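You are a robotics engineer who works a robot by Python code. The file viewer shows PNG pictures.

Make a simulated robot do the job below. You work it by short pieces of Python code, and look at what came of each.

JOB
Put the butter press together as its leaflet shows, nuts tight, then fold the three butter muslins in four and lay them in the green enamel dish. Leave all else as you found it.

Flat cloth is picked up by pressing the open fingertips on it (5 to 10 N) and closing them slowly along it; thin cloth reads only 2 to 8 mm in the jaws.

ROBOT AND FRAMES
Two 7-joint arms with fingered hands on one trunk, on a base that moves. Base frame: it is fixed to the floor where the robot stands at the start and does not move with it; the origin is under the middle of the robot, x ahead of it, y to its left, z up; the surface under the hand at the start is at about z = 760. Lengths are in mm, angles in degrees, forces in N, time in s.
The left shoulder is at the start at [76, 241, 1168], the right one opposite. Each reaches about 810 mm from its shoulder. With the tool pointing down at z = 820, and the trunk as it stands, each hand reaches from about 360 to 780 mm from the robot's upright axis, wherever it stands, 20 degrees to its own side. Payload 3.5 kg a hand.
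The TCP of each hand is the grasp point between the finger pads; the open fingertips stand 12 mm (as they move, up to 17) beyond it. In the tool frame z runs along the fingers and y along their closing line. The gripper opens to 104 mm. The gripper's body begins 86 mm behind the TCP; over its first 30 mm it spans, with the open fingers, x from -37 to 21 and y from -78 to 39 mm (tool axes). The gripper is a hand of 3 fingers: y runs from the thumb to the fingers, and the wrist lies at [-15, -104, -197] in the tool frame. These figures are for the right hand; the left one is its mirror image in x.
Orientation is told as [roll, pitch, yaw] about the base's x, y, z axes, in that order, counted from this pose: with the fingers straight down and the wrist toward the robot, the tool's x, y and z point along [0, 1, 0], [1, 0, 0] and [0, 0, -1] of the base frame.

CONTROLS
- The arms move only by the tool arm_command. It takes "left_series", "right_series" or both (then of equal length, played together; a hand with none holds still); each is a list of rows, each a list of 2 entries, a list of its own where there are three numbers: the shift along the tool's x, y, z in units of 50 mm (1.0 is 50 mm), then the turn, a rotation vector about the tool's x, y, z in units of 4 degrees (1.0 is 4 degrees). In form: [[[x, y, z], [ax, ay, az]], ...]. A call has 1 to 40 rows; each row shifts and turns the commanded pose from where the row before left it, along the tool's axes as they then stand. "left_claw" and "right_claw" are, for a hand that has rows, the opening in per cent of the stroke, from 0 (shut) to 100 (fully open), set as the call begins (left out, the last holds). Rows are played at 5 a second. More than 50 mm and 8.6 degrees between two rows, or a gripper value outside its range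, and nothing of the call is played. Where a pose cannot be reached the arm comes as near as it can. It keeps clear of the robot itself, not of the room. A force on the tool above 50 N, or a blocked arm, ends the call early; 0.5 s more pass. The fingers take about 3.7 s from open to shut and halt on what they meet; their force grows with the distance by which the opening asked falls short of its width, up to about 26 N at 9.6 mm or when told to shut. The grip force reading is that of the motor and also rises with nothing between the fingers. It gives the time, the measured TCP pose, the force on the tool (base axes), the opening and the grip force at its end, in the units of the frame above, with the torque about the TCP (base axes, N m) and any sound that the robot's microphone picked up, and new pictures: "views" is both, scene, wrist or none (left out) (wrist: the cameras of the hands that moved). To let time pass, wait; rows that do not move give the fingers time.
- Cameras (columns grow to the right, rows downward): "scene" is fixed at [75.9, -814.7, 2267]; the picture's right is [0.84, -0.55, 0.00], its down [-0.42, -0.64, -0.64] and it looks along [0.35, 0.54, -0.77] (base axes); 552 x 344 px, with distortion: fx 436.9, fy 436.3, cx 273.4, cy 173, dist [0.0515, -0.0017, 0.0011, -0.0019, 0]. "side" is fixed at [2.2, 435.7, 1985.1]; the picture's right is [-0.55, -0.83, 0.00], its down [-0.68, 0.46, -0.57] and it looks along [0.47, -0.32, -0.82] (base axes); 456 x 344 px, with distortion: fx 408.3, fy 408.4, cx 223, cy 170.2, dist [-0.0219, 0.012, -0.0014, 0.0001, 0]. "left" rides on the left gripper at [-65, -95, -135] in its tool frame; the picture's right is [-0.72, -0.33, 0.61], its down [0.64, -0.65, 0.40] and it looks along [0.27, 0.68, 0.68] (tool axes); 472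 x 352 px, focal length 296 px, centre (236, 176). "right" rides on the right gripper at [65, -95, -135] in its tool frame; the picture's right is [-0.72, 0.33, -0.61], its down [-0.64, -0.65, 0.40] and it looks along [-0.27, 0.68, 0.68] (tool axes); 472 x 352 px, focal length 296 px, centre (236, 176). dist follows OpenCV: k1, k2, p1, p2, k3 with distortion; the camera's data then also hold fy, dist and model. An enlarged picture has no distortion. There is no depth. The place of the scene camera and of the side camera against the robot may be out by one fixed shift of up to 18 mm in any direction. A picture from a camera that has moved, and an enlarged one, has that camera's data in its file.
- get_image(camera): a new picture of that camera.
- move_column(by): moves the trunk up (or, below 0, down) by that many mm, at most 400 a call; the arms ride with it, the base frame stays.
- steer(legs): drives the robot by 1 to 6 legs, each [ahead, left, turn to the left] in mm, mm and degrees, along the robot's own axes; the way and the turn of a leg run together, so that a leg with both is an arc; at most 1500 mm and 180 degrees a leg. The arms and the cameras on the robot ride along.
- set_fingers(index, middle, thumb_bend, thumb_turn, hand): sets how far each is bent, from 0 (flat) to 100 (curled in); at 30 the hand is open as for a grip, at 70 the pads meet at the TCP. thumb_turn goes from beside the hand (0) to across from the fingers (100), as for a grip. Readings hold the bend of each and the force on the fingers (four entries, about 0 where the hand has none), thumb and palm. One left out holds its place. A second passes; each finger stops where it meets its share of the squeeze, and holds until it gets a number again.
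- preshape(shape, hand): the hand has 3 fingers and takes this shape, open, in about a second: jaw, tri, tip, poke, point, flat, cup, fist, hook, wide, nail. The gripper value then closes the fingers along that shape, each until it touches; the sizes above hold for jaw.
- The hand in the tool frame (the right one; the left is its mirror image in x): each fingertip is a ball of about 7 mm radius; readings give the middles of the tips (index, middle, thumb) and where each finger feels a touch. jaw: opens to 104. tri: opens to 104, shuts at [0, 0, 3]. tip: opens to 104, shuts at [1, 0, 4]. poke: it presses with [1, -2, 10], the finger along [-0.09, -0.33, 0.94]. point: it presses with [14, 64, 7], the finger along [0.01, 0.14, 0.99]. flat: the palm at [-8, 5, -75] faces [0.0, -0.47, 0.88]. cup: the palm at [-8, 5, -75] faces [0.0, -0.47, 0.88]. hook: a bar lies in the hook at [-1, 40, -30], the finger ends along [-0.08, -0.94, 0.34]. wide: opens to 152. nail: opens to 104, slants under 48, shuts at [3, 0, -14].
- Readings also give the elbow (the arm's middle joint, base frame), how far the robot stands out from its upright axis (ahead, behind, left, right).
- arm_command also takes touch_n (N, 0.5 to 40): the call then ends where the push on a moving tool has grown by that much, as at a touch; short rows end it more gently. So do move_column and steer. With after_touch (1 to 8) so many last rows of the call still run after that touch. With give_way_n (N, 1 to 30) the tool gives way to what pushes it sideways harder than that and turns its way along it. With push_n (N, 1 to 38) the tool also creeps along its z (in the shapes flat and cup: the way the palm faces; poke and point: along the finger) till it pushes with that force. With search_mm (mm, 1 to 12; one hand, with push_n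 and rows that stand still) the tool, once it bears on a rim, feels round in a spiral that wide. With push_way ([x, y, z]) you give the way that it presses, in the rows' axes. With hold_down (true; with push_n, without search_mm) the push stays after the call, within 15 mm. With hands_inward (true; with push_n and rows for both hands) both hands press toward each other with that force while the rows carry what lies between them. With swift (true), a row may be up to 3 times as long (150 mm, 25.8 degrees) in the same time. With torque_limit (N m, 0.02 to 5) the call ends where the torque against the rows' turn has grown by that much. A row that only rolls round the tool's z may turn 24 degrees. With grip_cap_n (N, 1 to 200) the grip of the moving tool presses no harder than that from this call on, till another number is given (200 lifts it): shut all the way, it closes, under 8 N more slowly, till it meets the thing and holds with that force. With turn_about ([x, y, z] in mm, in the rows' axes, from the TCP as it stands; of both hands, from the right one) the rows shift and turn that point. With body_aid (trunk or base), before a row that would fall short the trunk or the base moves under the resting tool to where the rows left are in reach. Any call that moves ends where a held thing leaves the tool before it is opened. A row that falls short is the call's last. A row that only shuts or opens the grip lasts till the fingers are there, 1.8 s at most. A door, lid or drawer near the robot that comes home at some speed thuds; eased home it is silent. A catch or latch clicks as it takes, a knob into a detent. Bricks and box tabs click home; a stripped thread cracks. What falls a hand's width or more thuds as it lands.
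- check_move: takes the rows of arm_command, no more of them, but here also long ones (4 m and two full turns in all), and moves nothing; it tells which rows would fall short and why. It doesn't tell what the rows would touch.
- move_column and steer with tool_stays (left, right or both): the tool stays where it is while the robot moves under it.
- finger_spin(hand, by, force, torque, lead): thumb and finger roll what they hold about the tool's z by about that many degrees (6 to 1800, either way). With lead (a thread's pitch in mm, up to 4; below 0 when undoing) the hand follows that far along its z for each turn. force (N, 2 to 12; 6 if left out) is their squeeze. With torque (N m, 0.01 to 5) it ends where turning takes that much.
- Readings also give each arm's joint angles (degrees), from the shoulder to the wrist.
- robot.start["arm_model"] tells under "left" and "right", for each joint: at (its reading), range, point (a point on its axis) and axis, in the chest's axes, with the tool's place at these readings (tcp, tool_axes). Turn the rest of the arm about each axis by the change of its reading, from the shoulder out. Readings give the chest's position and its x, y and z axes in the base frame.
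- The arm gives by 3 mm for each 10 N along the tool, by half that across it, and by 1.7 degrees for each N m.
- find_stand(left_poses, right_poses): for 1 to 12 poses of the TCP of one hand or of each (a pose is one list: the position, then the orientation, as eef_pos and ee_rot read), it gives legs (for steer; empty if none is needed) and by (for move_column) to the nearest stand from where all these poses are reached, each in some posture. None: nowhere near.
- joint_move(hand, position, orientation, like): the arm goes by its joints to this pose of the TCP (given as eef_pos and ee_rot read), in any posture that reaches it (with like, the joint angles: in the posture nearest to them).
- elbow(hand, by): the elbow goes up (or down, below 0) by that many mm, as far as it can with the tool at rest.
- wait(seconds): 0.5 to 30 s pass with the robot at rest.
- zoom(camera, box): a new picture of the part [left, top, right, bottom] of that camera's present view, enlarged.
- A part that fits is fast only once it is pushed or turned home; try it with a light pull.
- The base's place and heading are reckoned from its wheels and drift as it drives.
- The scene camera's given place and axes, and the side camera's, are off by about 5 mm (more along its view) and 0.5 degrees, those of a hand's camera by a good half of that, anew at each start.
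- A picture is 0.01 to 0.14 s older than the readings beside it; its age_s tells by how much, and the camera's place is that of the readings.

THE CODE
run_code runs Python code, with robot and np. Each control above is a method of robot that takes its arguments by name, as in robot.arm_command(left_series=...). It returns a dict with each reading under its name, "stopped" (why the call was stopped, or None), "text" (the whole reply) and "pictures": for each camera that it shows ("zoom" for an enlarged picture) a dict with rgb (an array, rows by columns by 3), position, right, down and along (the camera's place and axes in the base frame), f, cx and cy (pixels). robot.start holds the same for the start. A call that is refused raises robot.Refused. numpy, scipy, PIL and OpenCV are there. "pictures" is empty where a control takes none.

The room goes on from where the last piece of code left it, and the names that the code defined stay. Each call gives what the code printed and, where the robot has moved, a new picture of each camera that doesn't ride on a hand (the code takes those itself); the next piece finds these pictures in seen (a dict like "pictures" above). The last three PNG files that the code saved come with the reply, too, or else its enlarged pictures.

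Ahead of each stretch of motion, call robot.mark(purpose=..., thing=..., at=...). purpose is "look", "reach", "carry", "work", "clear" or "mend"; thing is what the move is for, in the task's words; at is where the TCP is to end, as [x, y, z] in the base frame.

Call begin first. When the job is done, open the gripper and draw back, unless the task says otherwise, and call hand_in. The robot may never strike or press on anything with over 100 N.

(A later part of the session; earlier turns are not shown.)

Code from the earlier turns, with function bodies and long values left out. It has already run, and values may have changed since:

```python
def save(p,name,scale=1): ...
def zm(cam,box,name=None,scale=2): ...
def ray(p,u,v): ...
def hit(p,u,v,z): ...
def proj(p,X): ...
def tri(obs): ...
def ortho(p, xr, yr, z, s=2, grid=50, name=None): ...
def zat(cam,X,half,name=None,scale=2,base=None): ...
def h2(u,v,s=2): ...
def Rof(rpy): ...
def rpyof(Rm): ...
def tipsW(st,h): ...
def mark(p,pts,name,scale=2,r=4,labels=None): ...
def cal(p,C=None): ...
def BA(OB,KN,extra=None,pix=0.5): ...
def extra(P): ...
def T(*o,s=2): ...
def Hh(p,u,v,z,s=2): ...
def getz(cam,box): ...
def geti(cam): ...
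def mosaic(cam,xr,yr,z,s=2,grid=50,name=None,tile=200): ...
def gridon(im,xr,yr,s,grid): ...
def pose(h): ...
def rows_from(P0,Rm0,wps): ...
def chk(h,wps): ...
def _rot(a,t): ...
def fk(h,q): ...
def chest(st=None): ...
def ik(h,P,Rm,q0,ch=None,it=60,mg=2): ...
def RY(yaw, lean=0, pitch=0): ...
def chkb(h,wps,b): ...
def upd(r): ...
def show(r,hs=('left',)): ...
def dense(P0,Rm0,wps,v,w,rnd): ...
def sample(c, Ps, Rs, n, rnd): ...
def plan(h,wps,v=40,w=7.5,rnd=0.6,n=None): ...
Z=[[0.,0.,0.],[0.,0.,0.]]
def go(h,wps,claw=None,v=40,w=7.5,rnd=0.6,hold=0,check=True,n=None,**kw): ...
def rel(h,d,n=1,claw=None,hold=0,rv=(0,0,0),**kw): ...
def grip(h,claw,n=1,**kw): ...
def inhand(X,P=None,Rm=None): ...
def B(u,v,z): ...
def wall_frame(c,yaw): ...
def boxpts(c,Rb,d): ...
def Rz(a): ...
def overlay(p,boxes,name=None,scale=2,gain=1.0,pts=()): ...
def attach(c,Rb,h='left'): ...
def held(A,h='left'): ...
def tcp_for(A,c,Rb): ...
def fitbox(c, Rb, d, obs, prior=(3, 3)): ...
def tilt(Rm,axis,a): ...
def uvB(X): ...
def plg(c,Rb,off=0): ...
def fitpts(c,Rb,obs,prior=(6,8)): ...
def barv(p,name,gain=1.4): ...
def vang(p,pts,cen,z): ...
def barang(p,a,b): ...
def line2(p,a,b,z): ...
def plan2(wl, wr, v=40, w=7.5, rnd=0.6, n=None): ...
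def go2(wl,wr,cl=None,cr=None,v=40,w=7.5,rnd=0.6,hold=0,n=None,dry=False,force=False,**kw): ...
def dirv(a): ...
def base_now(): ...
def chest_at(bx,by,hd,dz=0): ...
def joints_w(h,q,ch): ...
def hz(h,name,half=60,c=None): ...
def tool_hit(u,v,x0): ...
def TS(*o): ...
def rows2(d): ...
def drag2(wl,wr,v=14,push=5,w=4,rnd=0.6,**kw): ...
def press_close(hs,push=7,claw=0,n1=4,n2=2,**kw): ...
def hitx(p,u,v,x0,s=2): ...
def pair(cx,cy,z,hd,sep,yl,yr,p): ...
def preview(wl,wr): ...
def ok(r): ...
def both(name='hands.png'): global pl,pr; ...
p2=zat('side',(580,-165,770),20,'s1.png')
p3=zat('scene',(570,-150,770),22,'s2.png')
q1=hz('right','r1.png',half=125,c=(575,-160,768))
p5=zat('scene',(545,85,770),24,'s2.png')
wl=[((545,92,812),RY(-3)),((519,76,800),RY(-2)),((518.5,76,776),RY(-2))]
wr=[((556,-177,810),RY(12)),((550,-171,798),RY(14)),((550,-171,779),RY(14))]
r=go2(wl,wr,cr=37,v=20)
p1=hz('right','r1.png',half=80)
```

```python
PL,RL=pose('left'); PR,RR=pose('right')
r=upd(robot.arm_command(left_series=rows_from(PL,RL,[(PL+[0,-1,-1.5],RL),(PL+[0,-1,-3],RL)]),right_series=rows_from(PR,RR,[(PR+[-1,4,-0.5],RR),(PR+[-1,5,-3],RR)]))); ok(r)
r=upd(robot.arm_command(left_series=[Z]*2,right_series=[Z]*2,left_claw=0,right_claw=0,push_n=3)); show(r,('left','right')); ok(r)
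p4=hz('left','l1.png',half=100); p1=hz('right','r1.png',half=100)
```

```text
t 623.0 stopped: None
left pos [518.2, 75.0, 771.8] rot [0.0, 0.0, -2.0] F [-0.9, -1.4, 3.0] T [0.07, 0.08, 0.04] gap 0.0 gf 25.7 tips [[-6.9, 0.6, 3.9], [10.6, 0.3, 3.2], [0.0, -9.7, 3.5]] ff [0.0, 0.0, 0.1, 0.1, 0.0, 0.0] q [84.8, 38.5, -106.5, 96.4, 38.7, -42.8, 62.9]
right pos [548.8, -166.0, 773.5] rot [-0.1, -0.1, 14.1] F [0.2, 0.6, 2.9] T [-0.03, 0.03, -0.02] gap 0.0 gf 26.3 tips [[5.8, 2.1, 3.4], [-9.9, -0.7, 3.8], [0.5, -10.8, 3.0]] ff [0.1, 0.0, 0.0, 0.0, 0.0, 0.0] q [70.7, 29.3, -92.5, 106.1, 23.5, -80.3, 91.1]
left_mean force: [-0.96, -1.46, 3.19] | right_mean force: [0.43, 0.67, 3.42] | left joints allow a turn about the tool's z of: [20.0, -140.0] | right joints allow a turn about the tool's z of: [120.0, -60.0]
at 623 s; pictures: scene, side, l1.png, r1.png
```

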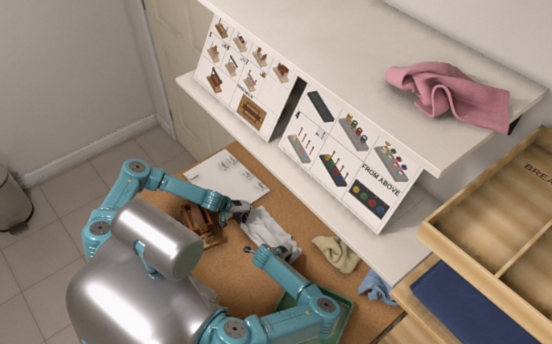

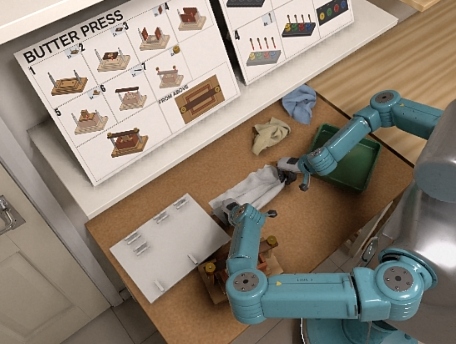

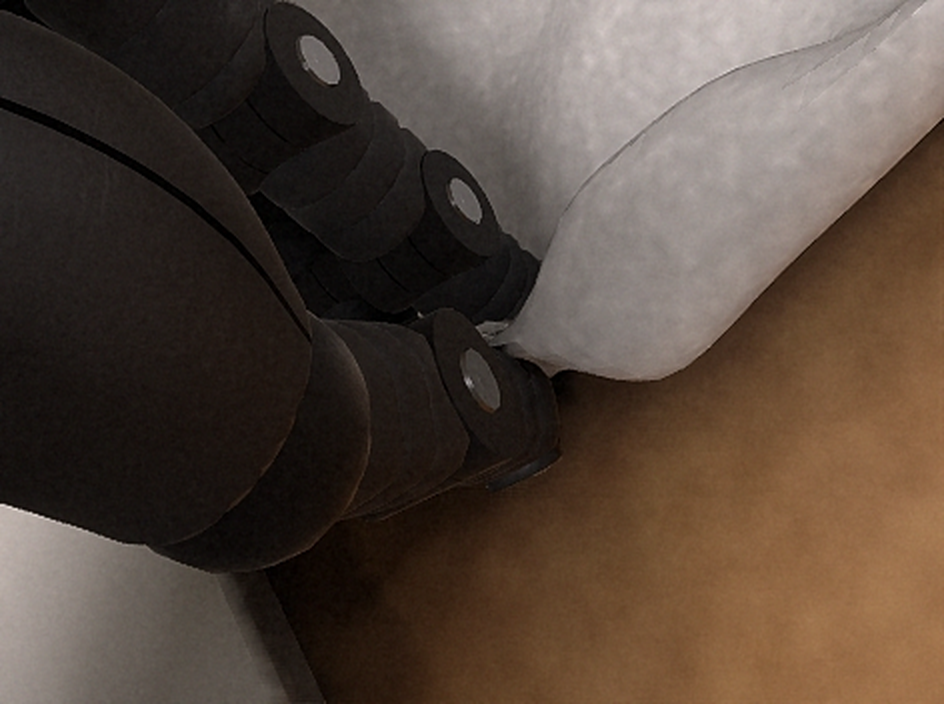

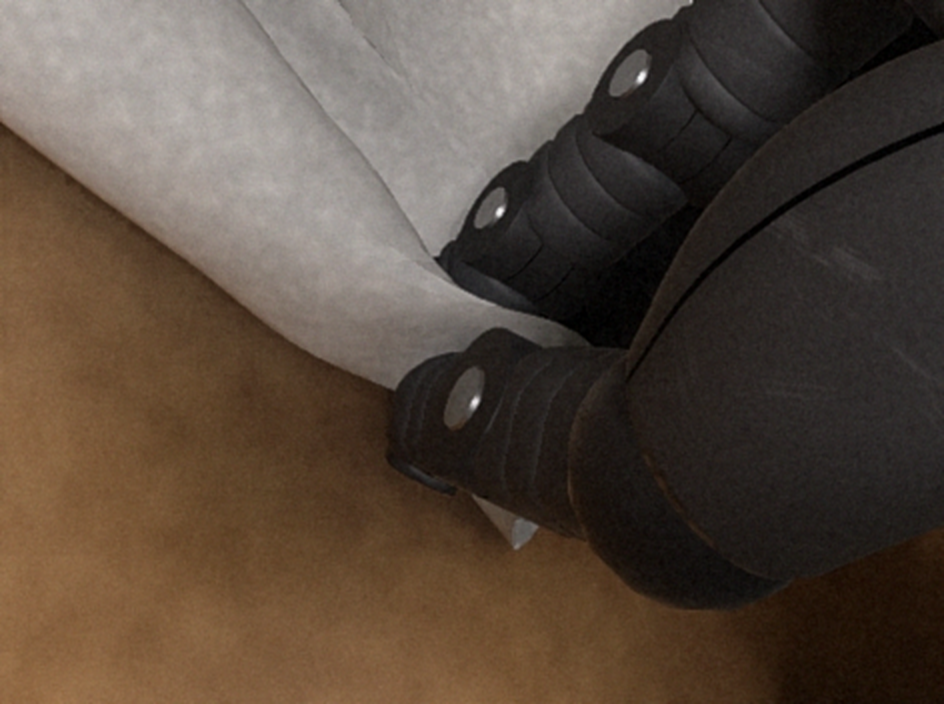

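```python
robot.mark(purpose='mend',thing='grey butter muslin',at=[650,80,935])
wl=[((521,78,850),RY(-2)),((545,80,928),RY(-2,0,2)),((600,80,940),RY(-2,0,6)),((650,80,938),RY(-2,0,8))]
wr=[((540,-172,850),RY(10)),((549,-177,928),RY(7,0,2)),((600,-178,940),RY(6,0,6)),((650,-178,938),RY(6,0,8))]
r=go2(wl,wr,v=30,hold=2); ok(r)
both()
ps=zat('side',(655,-50,850),62,'s1.png'); ps['cam']='side'
pc=zat('scene',(655,-50,850),60,'s2.png'); pc['cam']='scene'
```

```text
t 625.9 stopped: None
left pos [651.0, 79.4, 937.0] rot [0.1, -7.7, -2.1] F [-0.8, -2.7, 0.0] T [0.12, -0.05, 0.09] gap 0.0 gf 26.1 tips [[-6.9, 0.6, 3.9], [10.2, -1.0, 2.3], [0.5, -8.5, 2.5]] ff [0.0, 0.0, 0.0, 0.1, 0.0, 0.0] q [100.0, 27.0, -99.4, 75.9, 65.0, -43.5, 40.7]
right pos [650.6, -177.4, 937.5] rot [-0.1, -8.0, 5.9] F [0.3, 2.7, 0.6] T [-0.09, 0.06, -0.06] gap 0.0 gf 25.5 tips [[5.8, 2.1, 3.4], [-9.9, -0.7, 3.8], [0.5, -10.8, 3.0]] ff [0.0, 0.0, 0.0, 0.0, 0.0, 0.0] q [85.9, 31.8, -80.8, 103.8, 34.6, -89.3, 82.6]
left_mean force: [-0.81, -2.65, -0.2] | right_mean force: [0.11, 2.99, 0.43] | left joints allow a turn about the tool's z of: [60.0, -90.0] | right joints allow a turn about the tool's z of: [120.0, -150.0]
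elbows [267.0, 208.0, 1159.0] [495.0, -484.0, 1102.0]
at 627 s; pictures: scene, side, hands.png, s1.png, s2.png
```

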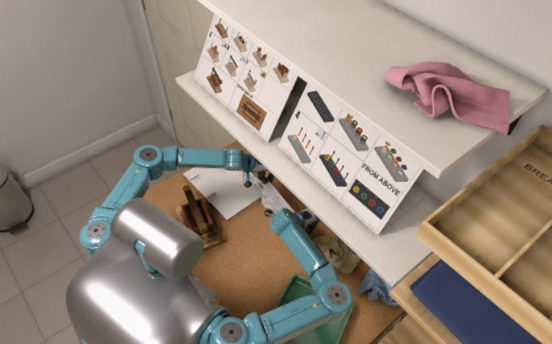

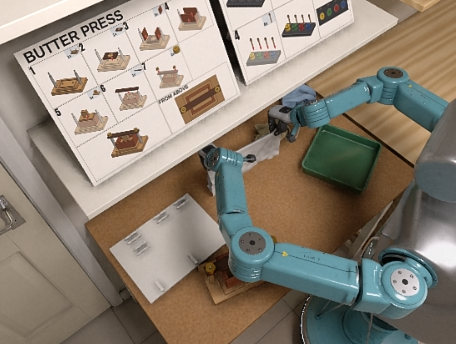

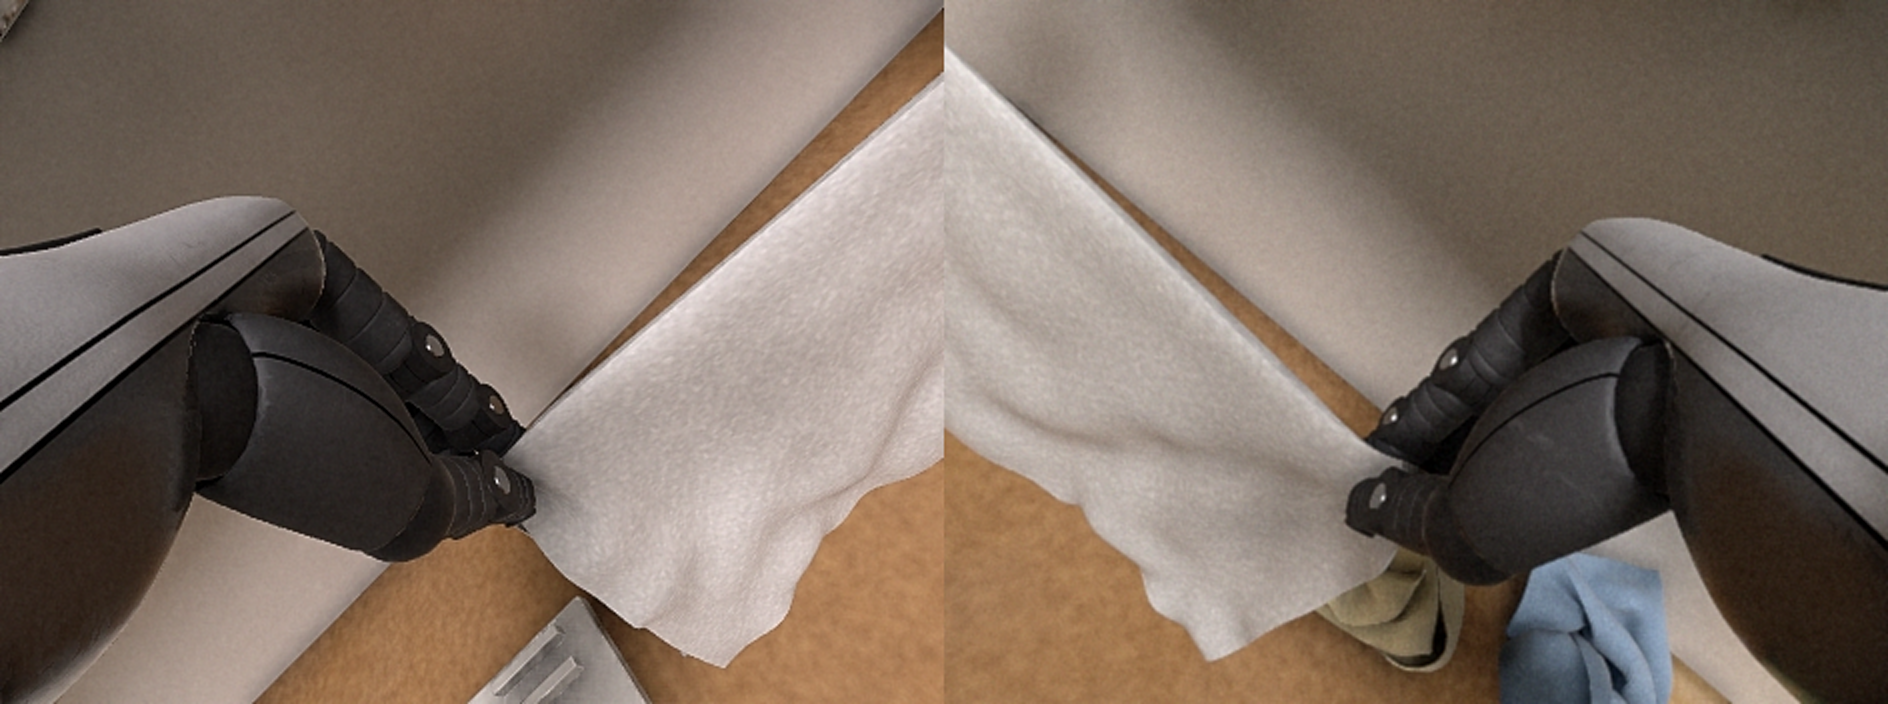

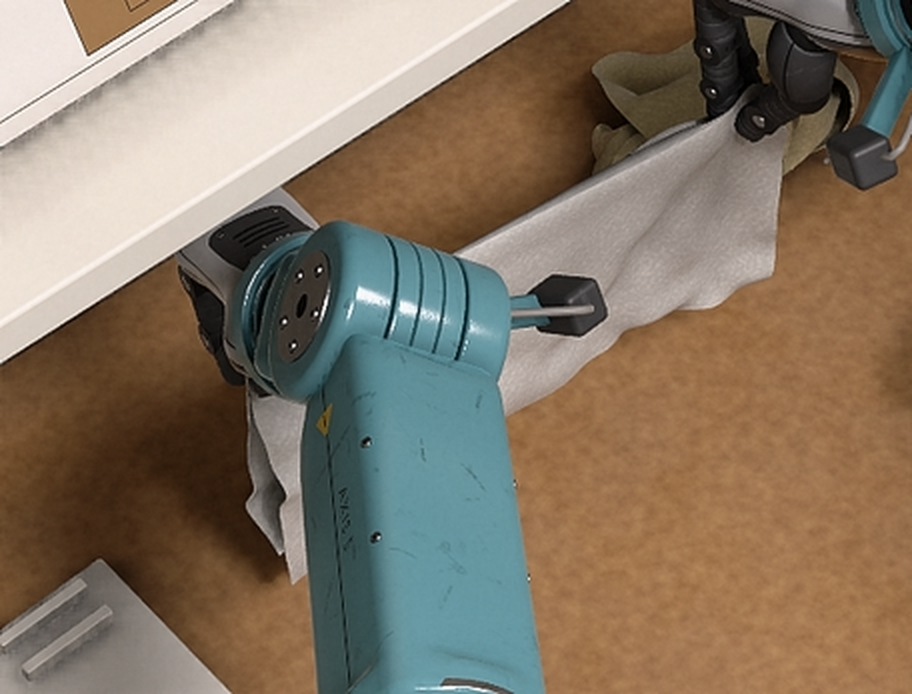

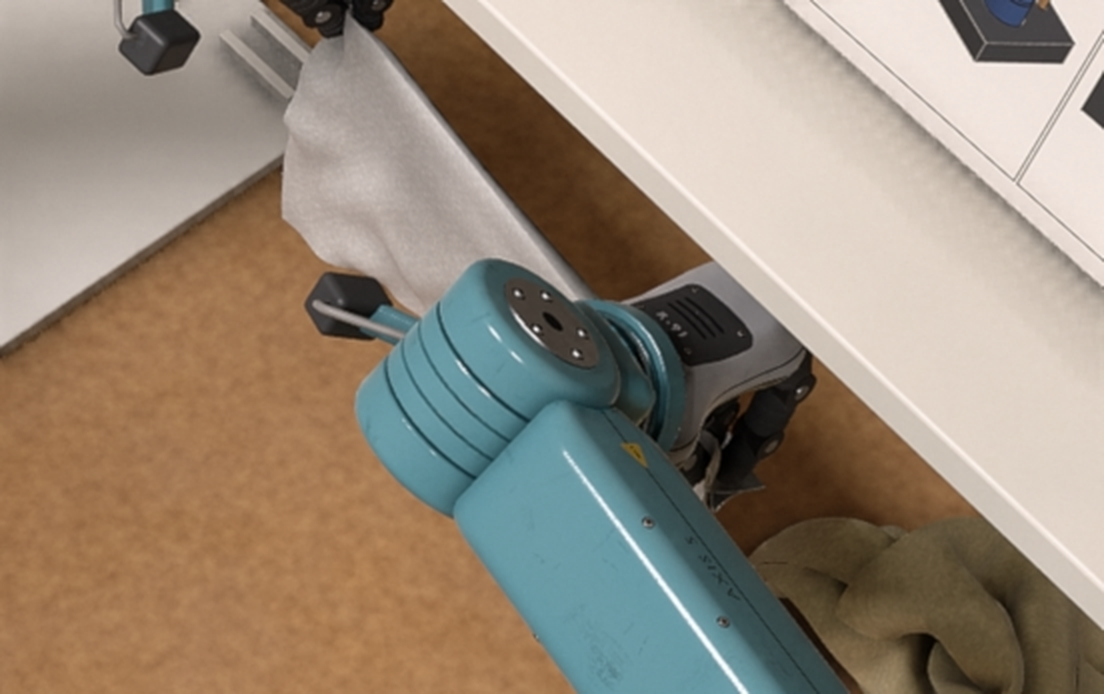

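```python
pa=zat('side',(660,-165,900),20,'s1.png'); pa['cam']='side'
pb=zat('scene',(660,-178,915),15,'s2.png'); pb['cam']='scene'
pd=zat('side',(655,85,850),24,'s3.png'); pd['cam']='side'
print(TS((ps,291,583),(pc,282,217)))
```

```text
(array([618.2,  85.4, 803.2]), array([0.5, 0.5]))
at 627 s; pictures: s1.png, s2.png, s3.png
```

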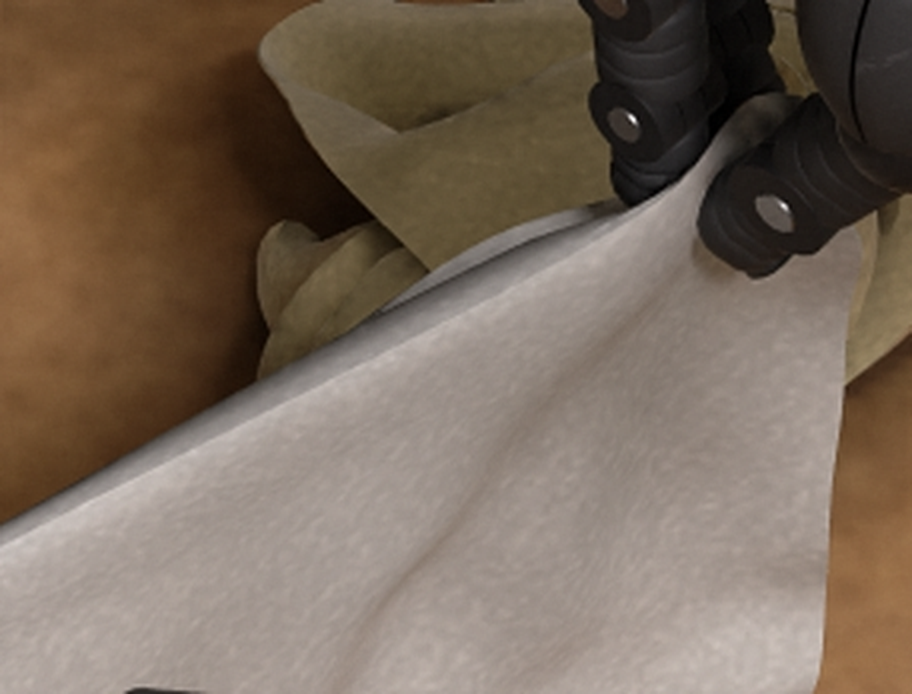

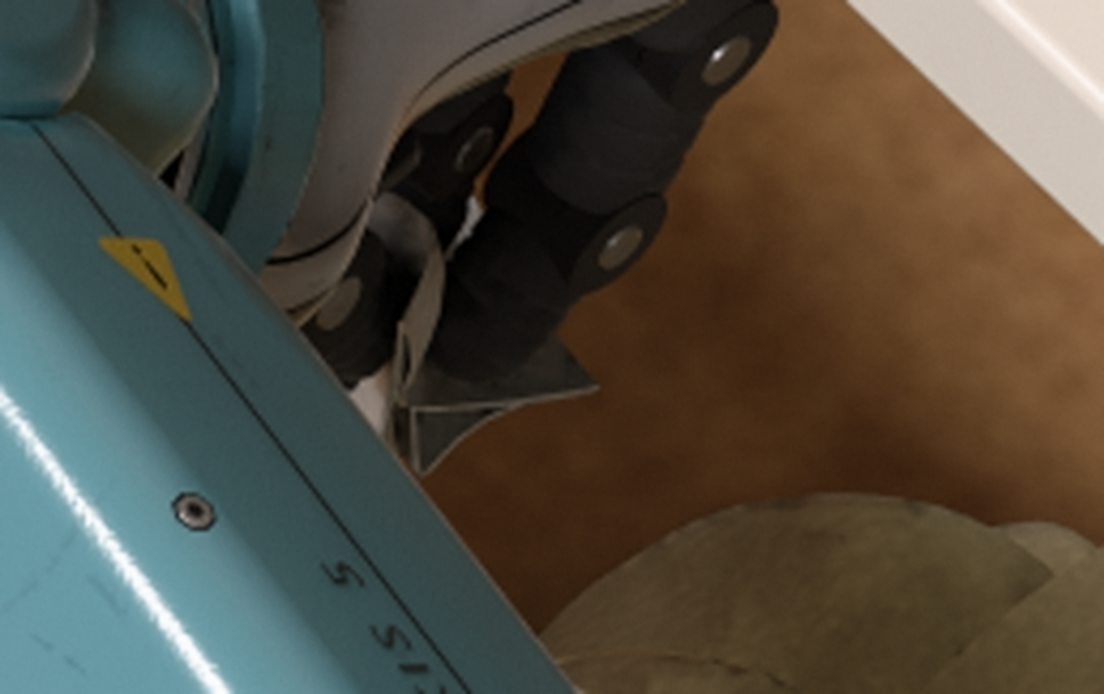

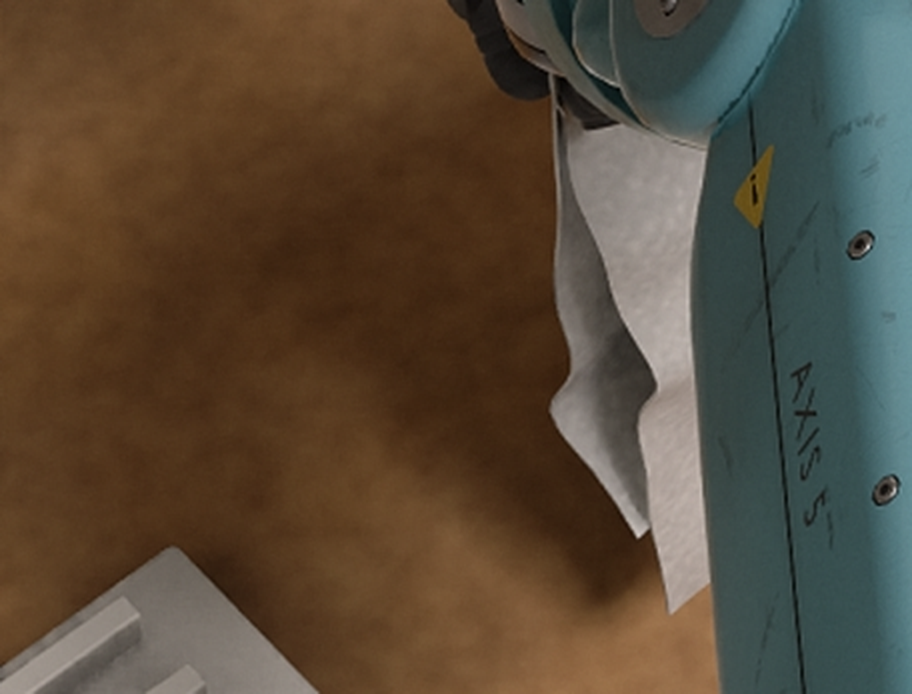

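```python
robot.mark(purpose='work',thing='grey butter muslin',at=[492,79,778])
W=[pair(668,-49,903,0,254,-2,6,8),pair(620,-49,889,0,254,-2,6,6),pair(565,-49,868,0,254,-2,7,3),pair(520,-49,835,0,254,-2,8,0),pair(497,-49,798,0,254,-2,8,0),pair(491,-49,778,0,254,-2,8,0)]
r=go2([w[0] for w in W],[w[1] for w in W],v=24,rnd=0.4); ok(r)
both()
a=mosaic('side',(440,700),(-240,140),762,s=2.5,grid=50,name='m_side.png')
b=mosaic('scene',(440,700),(-240,140),762,s=2.5,grid=50,name='m_scene.png')
```

```text
t 629.8 stopped: None
left pos [491.8, 78.3, 778.8] rot [-0.1, -0.6, -2.1] F [1.3, -1.5, 3.5] T [0.03, 0.13, -0.04] gap 0.0 gf 25.9 tips [[-6.9, 0.6, 3.9], [10.2, -1.0, 2.3], [0.5, -8.5, 2.5]] ff [0.1, 0.0, 0.0, 0.0, 0.0, 0.0] q [83.2, 43.7, -104.9, 103.8, 34.9, -45.1, 64.6]
right pos [490.5, -177.2, 777.6] rot [0.0, 0.1, 8.0] F [0.0, 1.9, 1.1] T [-0.07, 0.05, -0.03] gap 0.0 gf 26.0 tips [[5.8, 2.1, 3.4], [-9.9, -0.7, 3.8], [0.5, -10.8, 3.0]] ff [0.0, 0.0, 0.0, 0.0, 0.0, 0.0] q [67.3, 27.8, -93.8, 116.0, 20.1, -94.0, 101.7]
left joints allow a turn about the tool's z of: [20.0, -170.0] | right joints allow a turn about the tool's z of: [80.0, -80.0]
elbows [189.0, 261.0, 1087.0] [461.0, -475.0, 1010.0]
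at 630 s; pictures: scene, side, hands.png, m_side.png, m_scene.png
```

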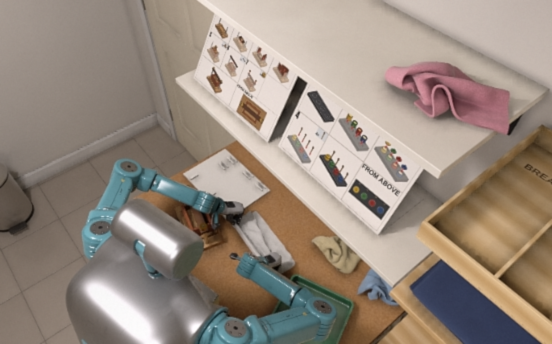

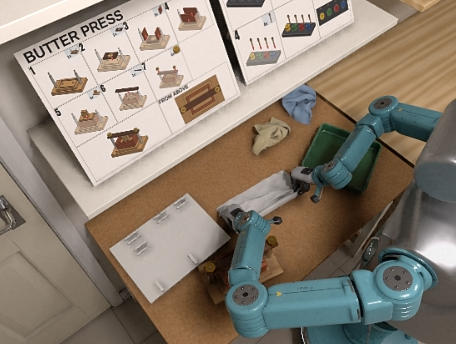

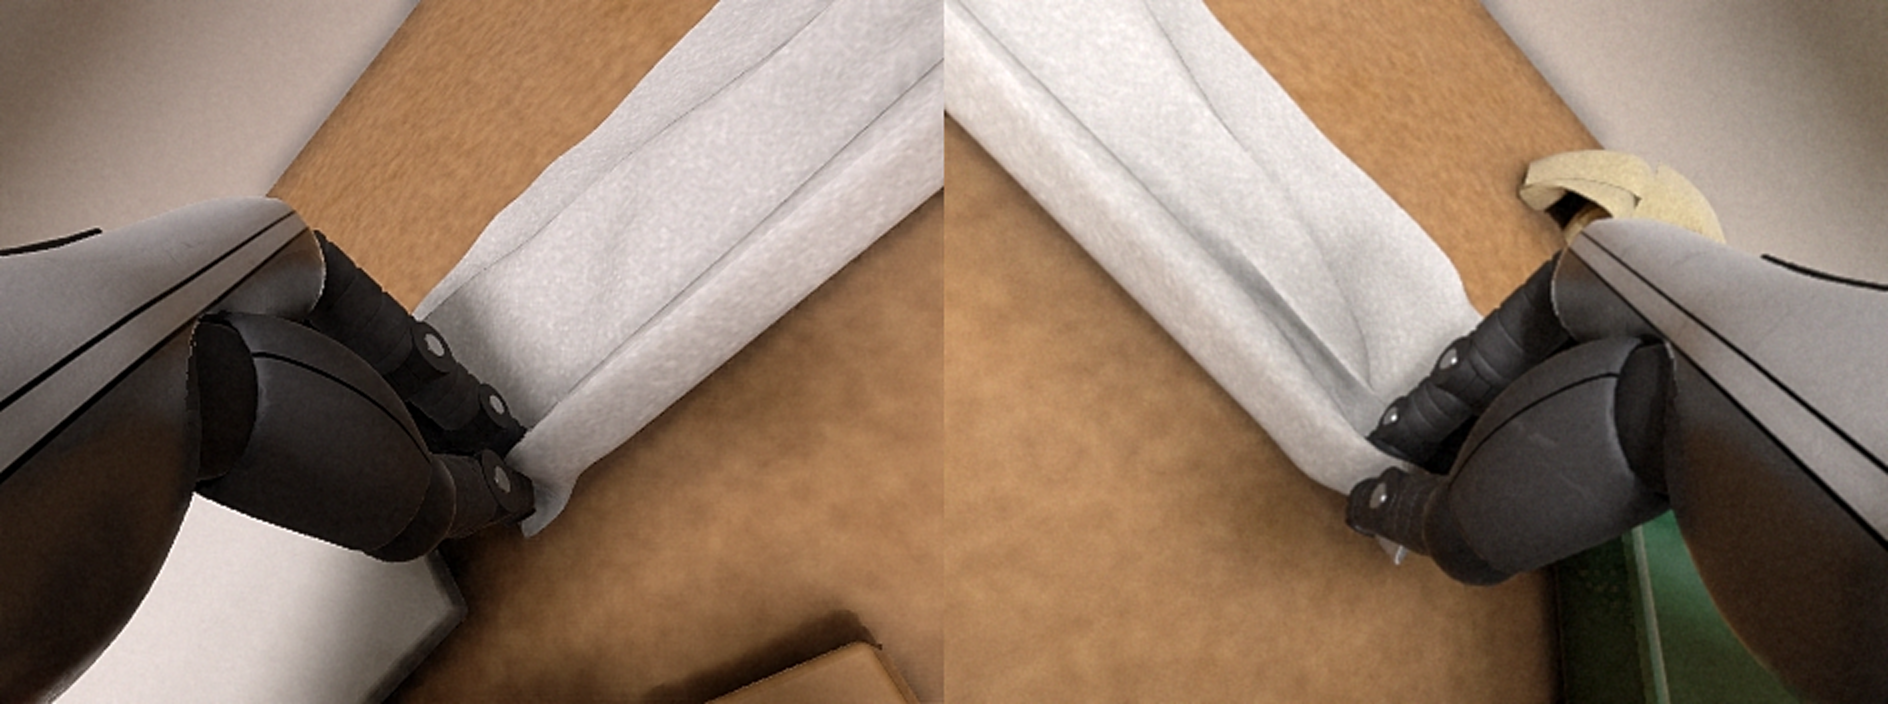

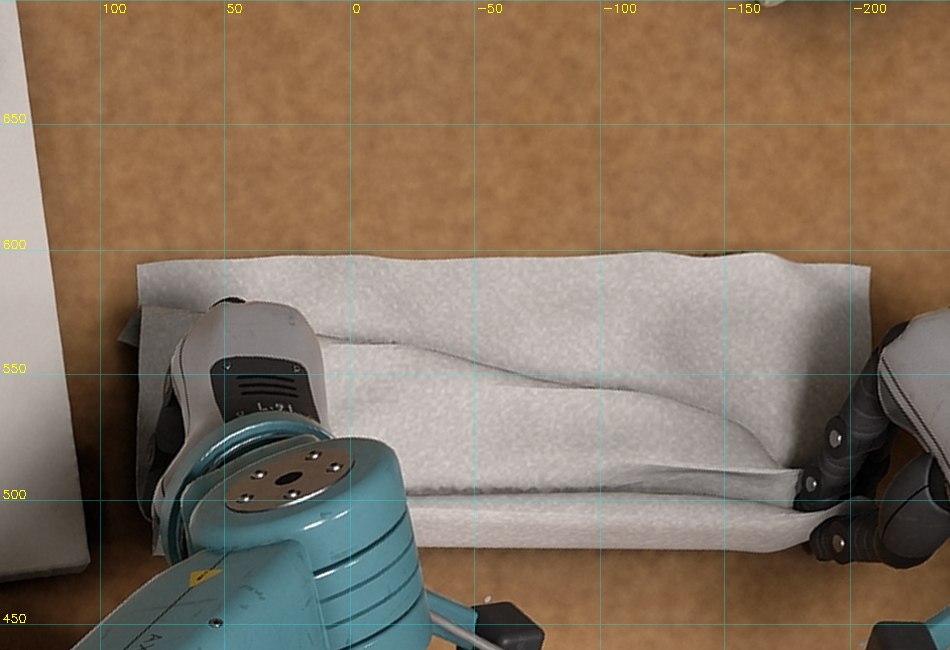

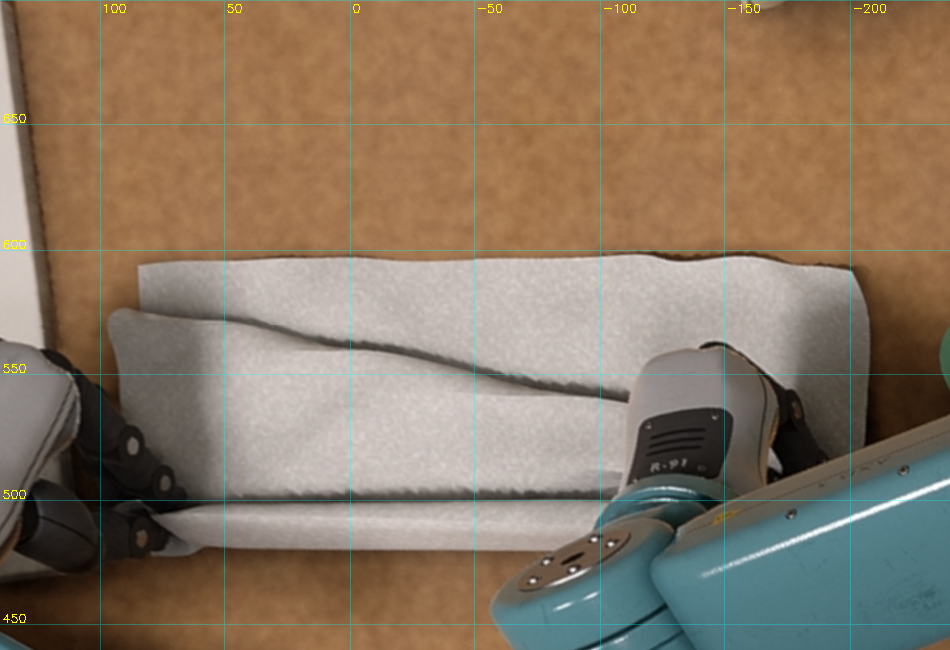

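```python
robot.mark(purpose='clear',thing='grey butter muslin',at=[500,-205,815])
PR,RR=pose('right')
sr=[(PR,RR),(PR,RR),(PR,RR),(PR+[0,0,5],RR),(PR+[1,-3,16],RR),(PR+[4,-12,30],RY(14)),(PR+[8,-26,40],RY(20))]
r=upd(robot.arm_command(right_series=rows_from(PR,RR,sr),right_claw=30)); show(r,('right',))
p1=hz('right','r1.png',half=85,c=(505,-180,772))
p2=zat('side',(510,-175,772),20,'s1.png'); p2['cam']='side'
p3=zat('scene',(510,-175,772),20,'s2.png'); p3['cam']='scene'
```

```text
t 632.7 stopped: None
right pos [498.3, -203.3, 817.9] rot [0.0, 0.0, 20.4] F [0.1, 0.4, -0.1] T [-0.04, 0.0, -0.04] gap 30.4 gf 0.0 tips [[5.9, 22.6, 4.1], [-11.3, 22.8, 4.0], [0.3, -24.0, 4.1]] ff [0.1, 0.0, 0.1, 0.0, 0.1, 0.0] q [73.1, 38.4, -93.4, 125.7, 24.6, -85.9, 90.6]
right joints allow a turn about the tool's z of: [90.0, -70.0]
at 633 s; pictures: scene, side, r1.png, s1.png, s2.png
```

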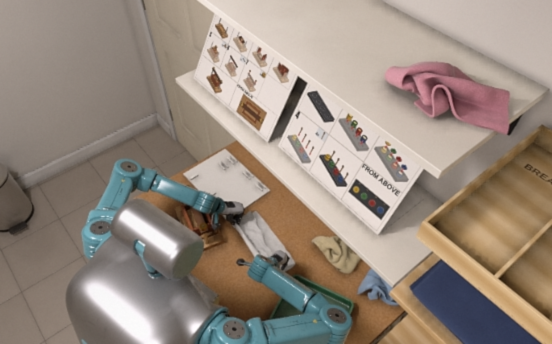

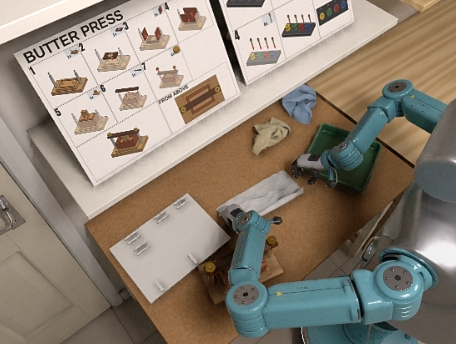

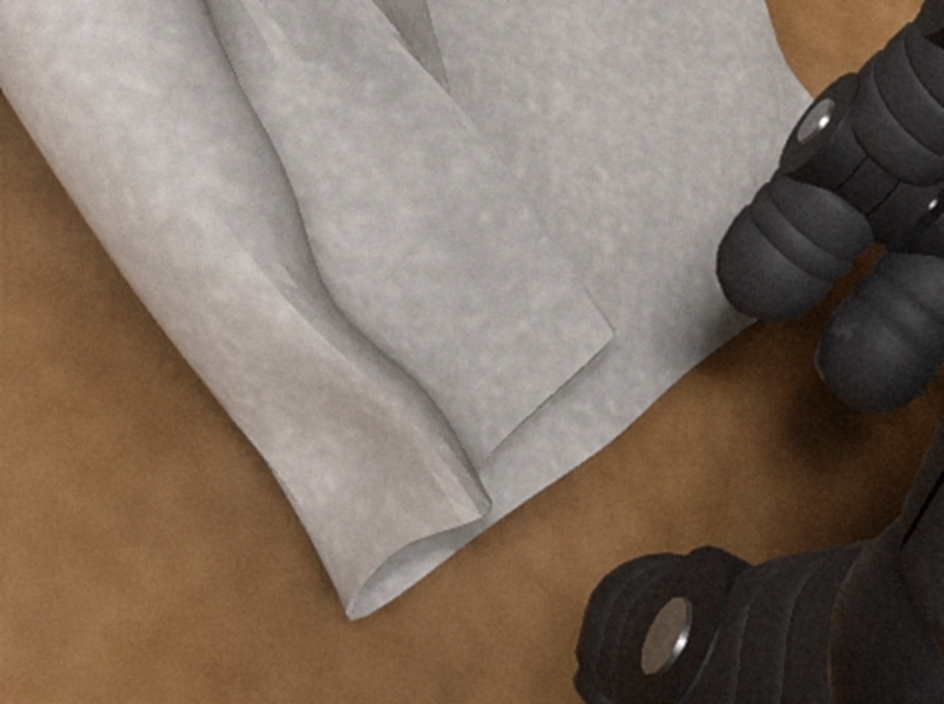

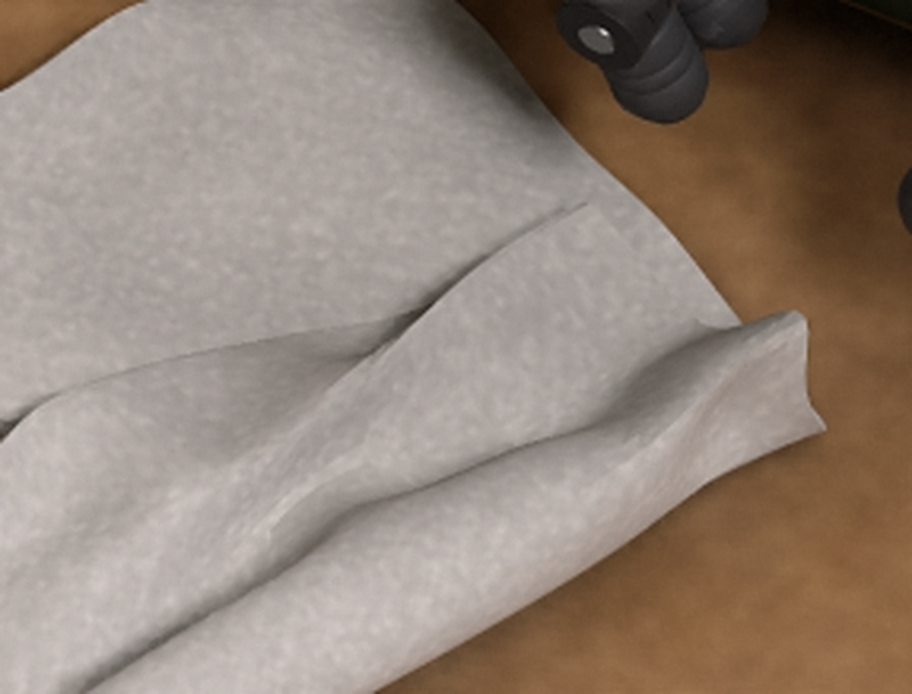

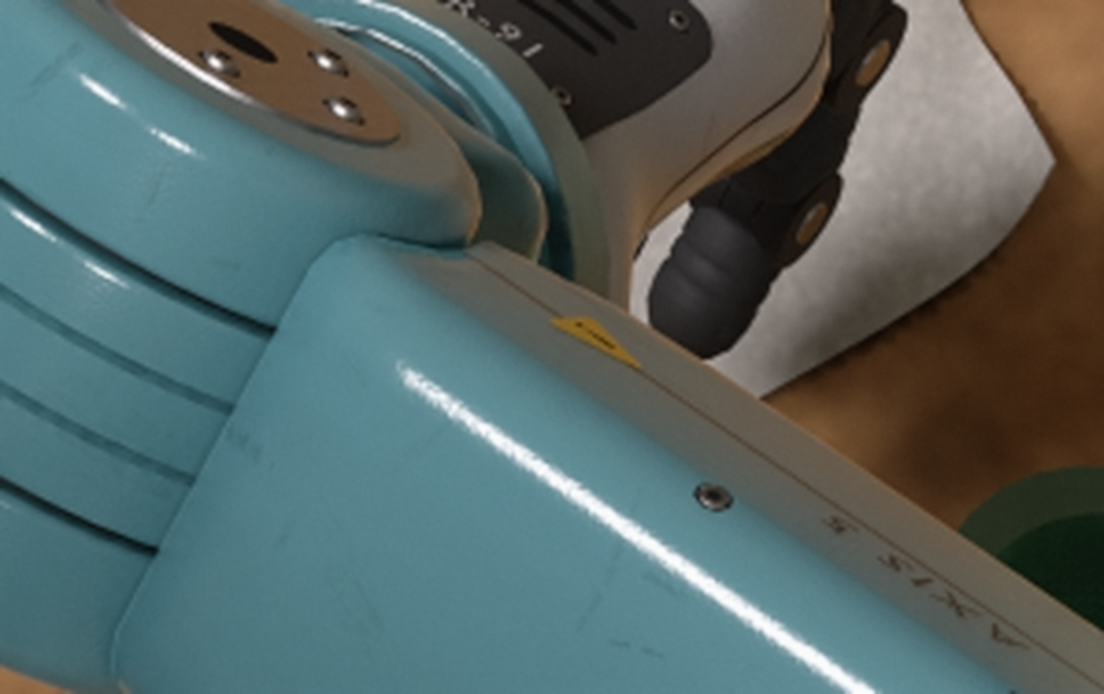

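```python
for nm,a_,b_ in [('crest',(612,335),(588,205)),('valley',(480,470),(700,322)),('tubetop',(488,512),(805,315)),('nose',(352,618),(825,429)),('crest2',(447,92),(430,308))]:
    print(nm,TS((p1,*a_),(p2,*b_)))
print(Hh(p1,320,280,770),Hh(p1,400,370,772))
```

```text
crest (array([ 522.9, -189. ,  774.5]), array([0., 0.]))
valley (array([ 499.2, -193.1,  767.8]), array([0.3, 0.3]))
tubetop (array([ 482.4, -194.9,  791.5]), array([0.3, 0.3]))
nose (array([ 474.6, -197.4,  766.6]), array([0.2, 0.2]))
crest2 (array([ 516.2, -151. ,  785. ]), array([1., 1.]))
[ 494.1 -161.8  770. ] [ 495.  -176.6  772. ]
at 633 s; pictures: none, as the robot has not moved
```

```python
robot.mark(purpose='mend',thing='grey butter muslin',at=[508,-175,776])
r=go('right',[((514,-178,808),RY(12)),((516,-174,796),RY(10)),((516,-174,776),RY(10))],claw=20,v=16); ok(r)
p0=hz('right','r0.png',half=70)
PR,RR=pose('right'); d=-dirv(10)
sr=[(PR+d*2.3*(i+1),RR) for i in range(4)]+[(PR+d*9.2,RR)]
r=upd(robot.arm_command(right_series=rows_from(PR,RR,sr),right_claw=0)); show(r,('right',))
p1=hz('right','r1.png',half=70)
p2=zat('side',(510,-175,772),20,'s1.png'); p2['cam']='side'
```

```text
t 634.4 stopped: None
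right pos [517.3, -174.3, 775.5] rot [-0.1, 0.1, 9.6] F [-0.3, 0.2, 1.4] T [-0.08, 0.02, -0.02] gap 20.3 gf 0.0 tips [[6.3, 17.7, 4.0], [-11.2, 17.6, 3.5], [0.2, -18.1, 2.8]] ff [0.0, 0.0, 0.0, 0.0, 0.1, 0.0] q [68.1, 28.8, -92.4, 111.7, 21.2, -88.6, 97.3]
right joints allow a turn about the tool's z of: [90.0, -70.0]
t 636.0 stopped: None
right pos [507.8, -176.0, 775.7] rot [0.0, 0.1, 9.7] F [0.0, -0.5, 0.3] T [0.07, 0.0, 0.04] gap 0.0 gf 26.0 tips [[7.4, 4.3, 5.4], [-10.8, 2.1, 5.5], [-0.4, -7.8, 3.8]] ff [0.0, 0.1, 0.0, 0.0, 0.0, 0.0] q [68.5, 28.8, -93.8, 113.5, 21.0, -89.7, 99.1]
right joints allow a turn about the tool's z of: [90.0, -80.0]
at 637 s; pictures: scene, side, r0.png, r1.png, s1.png
```

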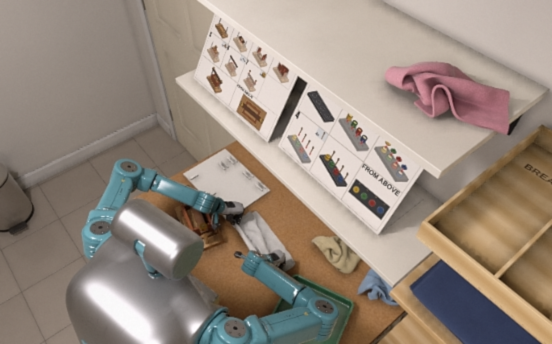

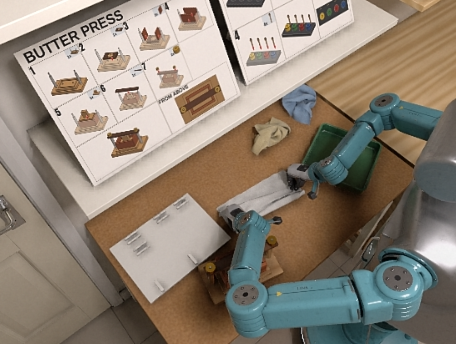

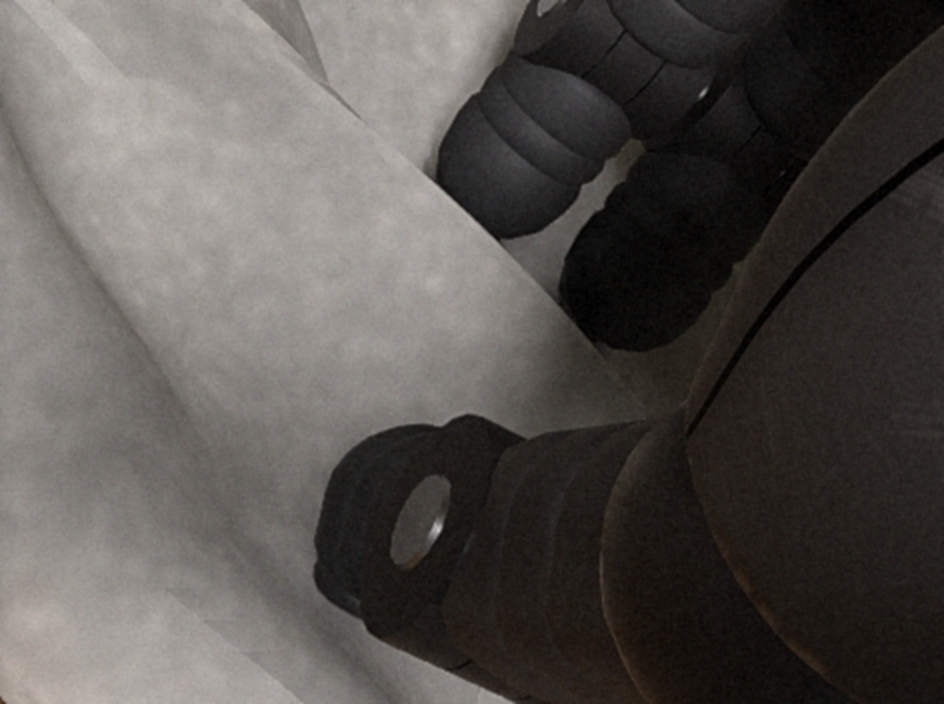

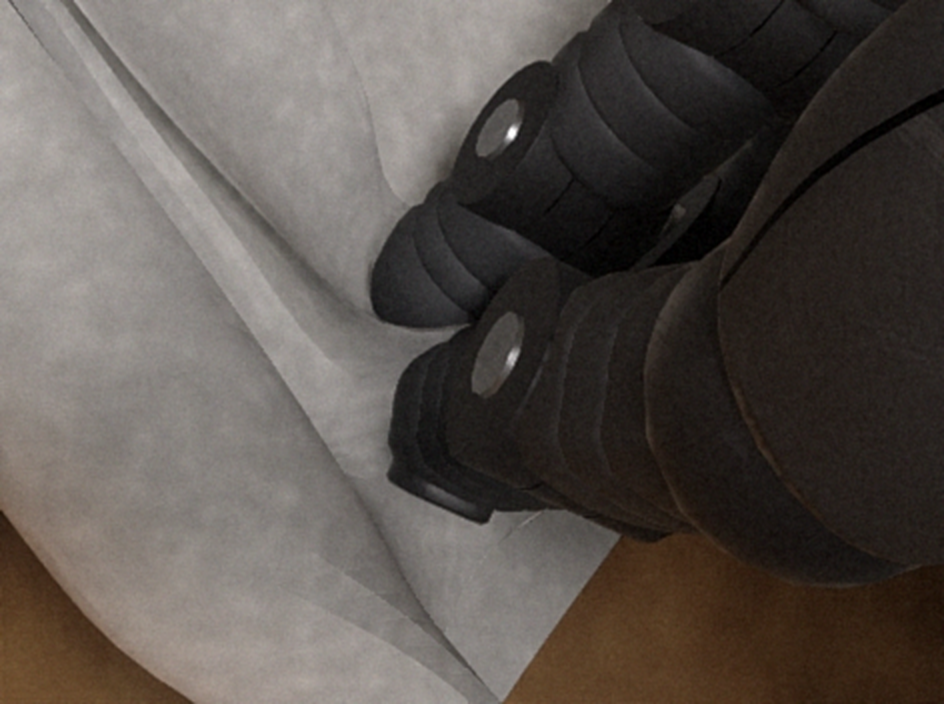

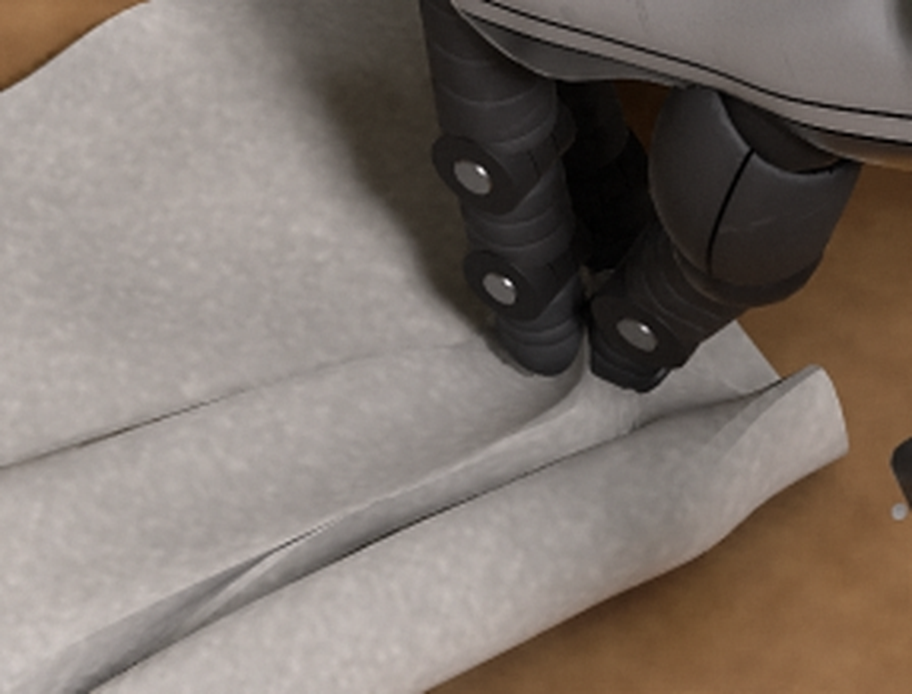

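```python
r=go('right',[((506,-177,800),RY(10)),((492,-178,836),RY(12)),((470,-178,842),RY(14))],v=16); ok(r)
p1=hz('right','r1.png',half=130,c=(490,-175,800))
p2=zat('side',(500,-160,800),30,'s1.png'); p2['cam']='side'
p3=zat('scene',(500,-170,800),25,'s2.png'); p3['cam']='scene'
```

```text
t 638.9 stopped: None
right pos [469.5, -178.0, 841.5] rot [-0.1, -0.1, 14.0] F [0.7, 2.8, -0.8] T [0.0, 0.04, -0.05] gap 0.0 gf 25.8 tips [[7.1, 3.6, 4.3], [-13.4, 1.0, 4.6], [-2.0, -6.7, 4.2]] ff [0.1, 0.0, 0.0, 0.0, 0.0, 0.1] q [72.9, 29.4, -90.5, 127.3, 26.7, -100.3, 98.4]
right joints allow a turn about the tool's z of: [70.0, -260.0]
at 639 s; pictures: scene, side, r1.png, s1.png, s2.png
```

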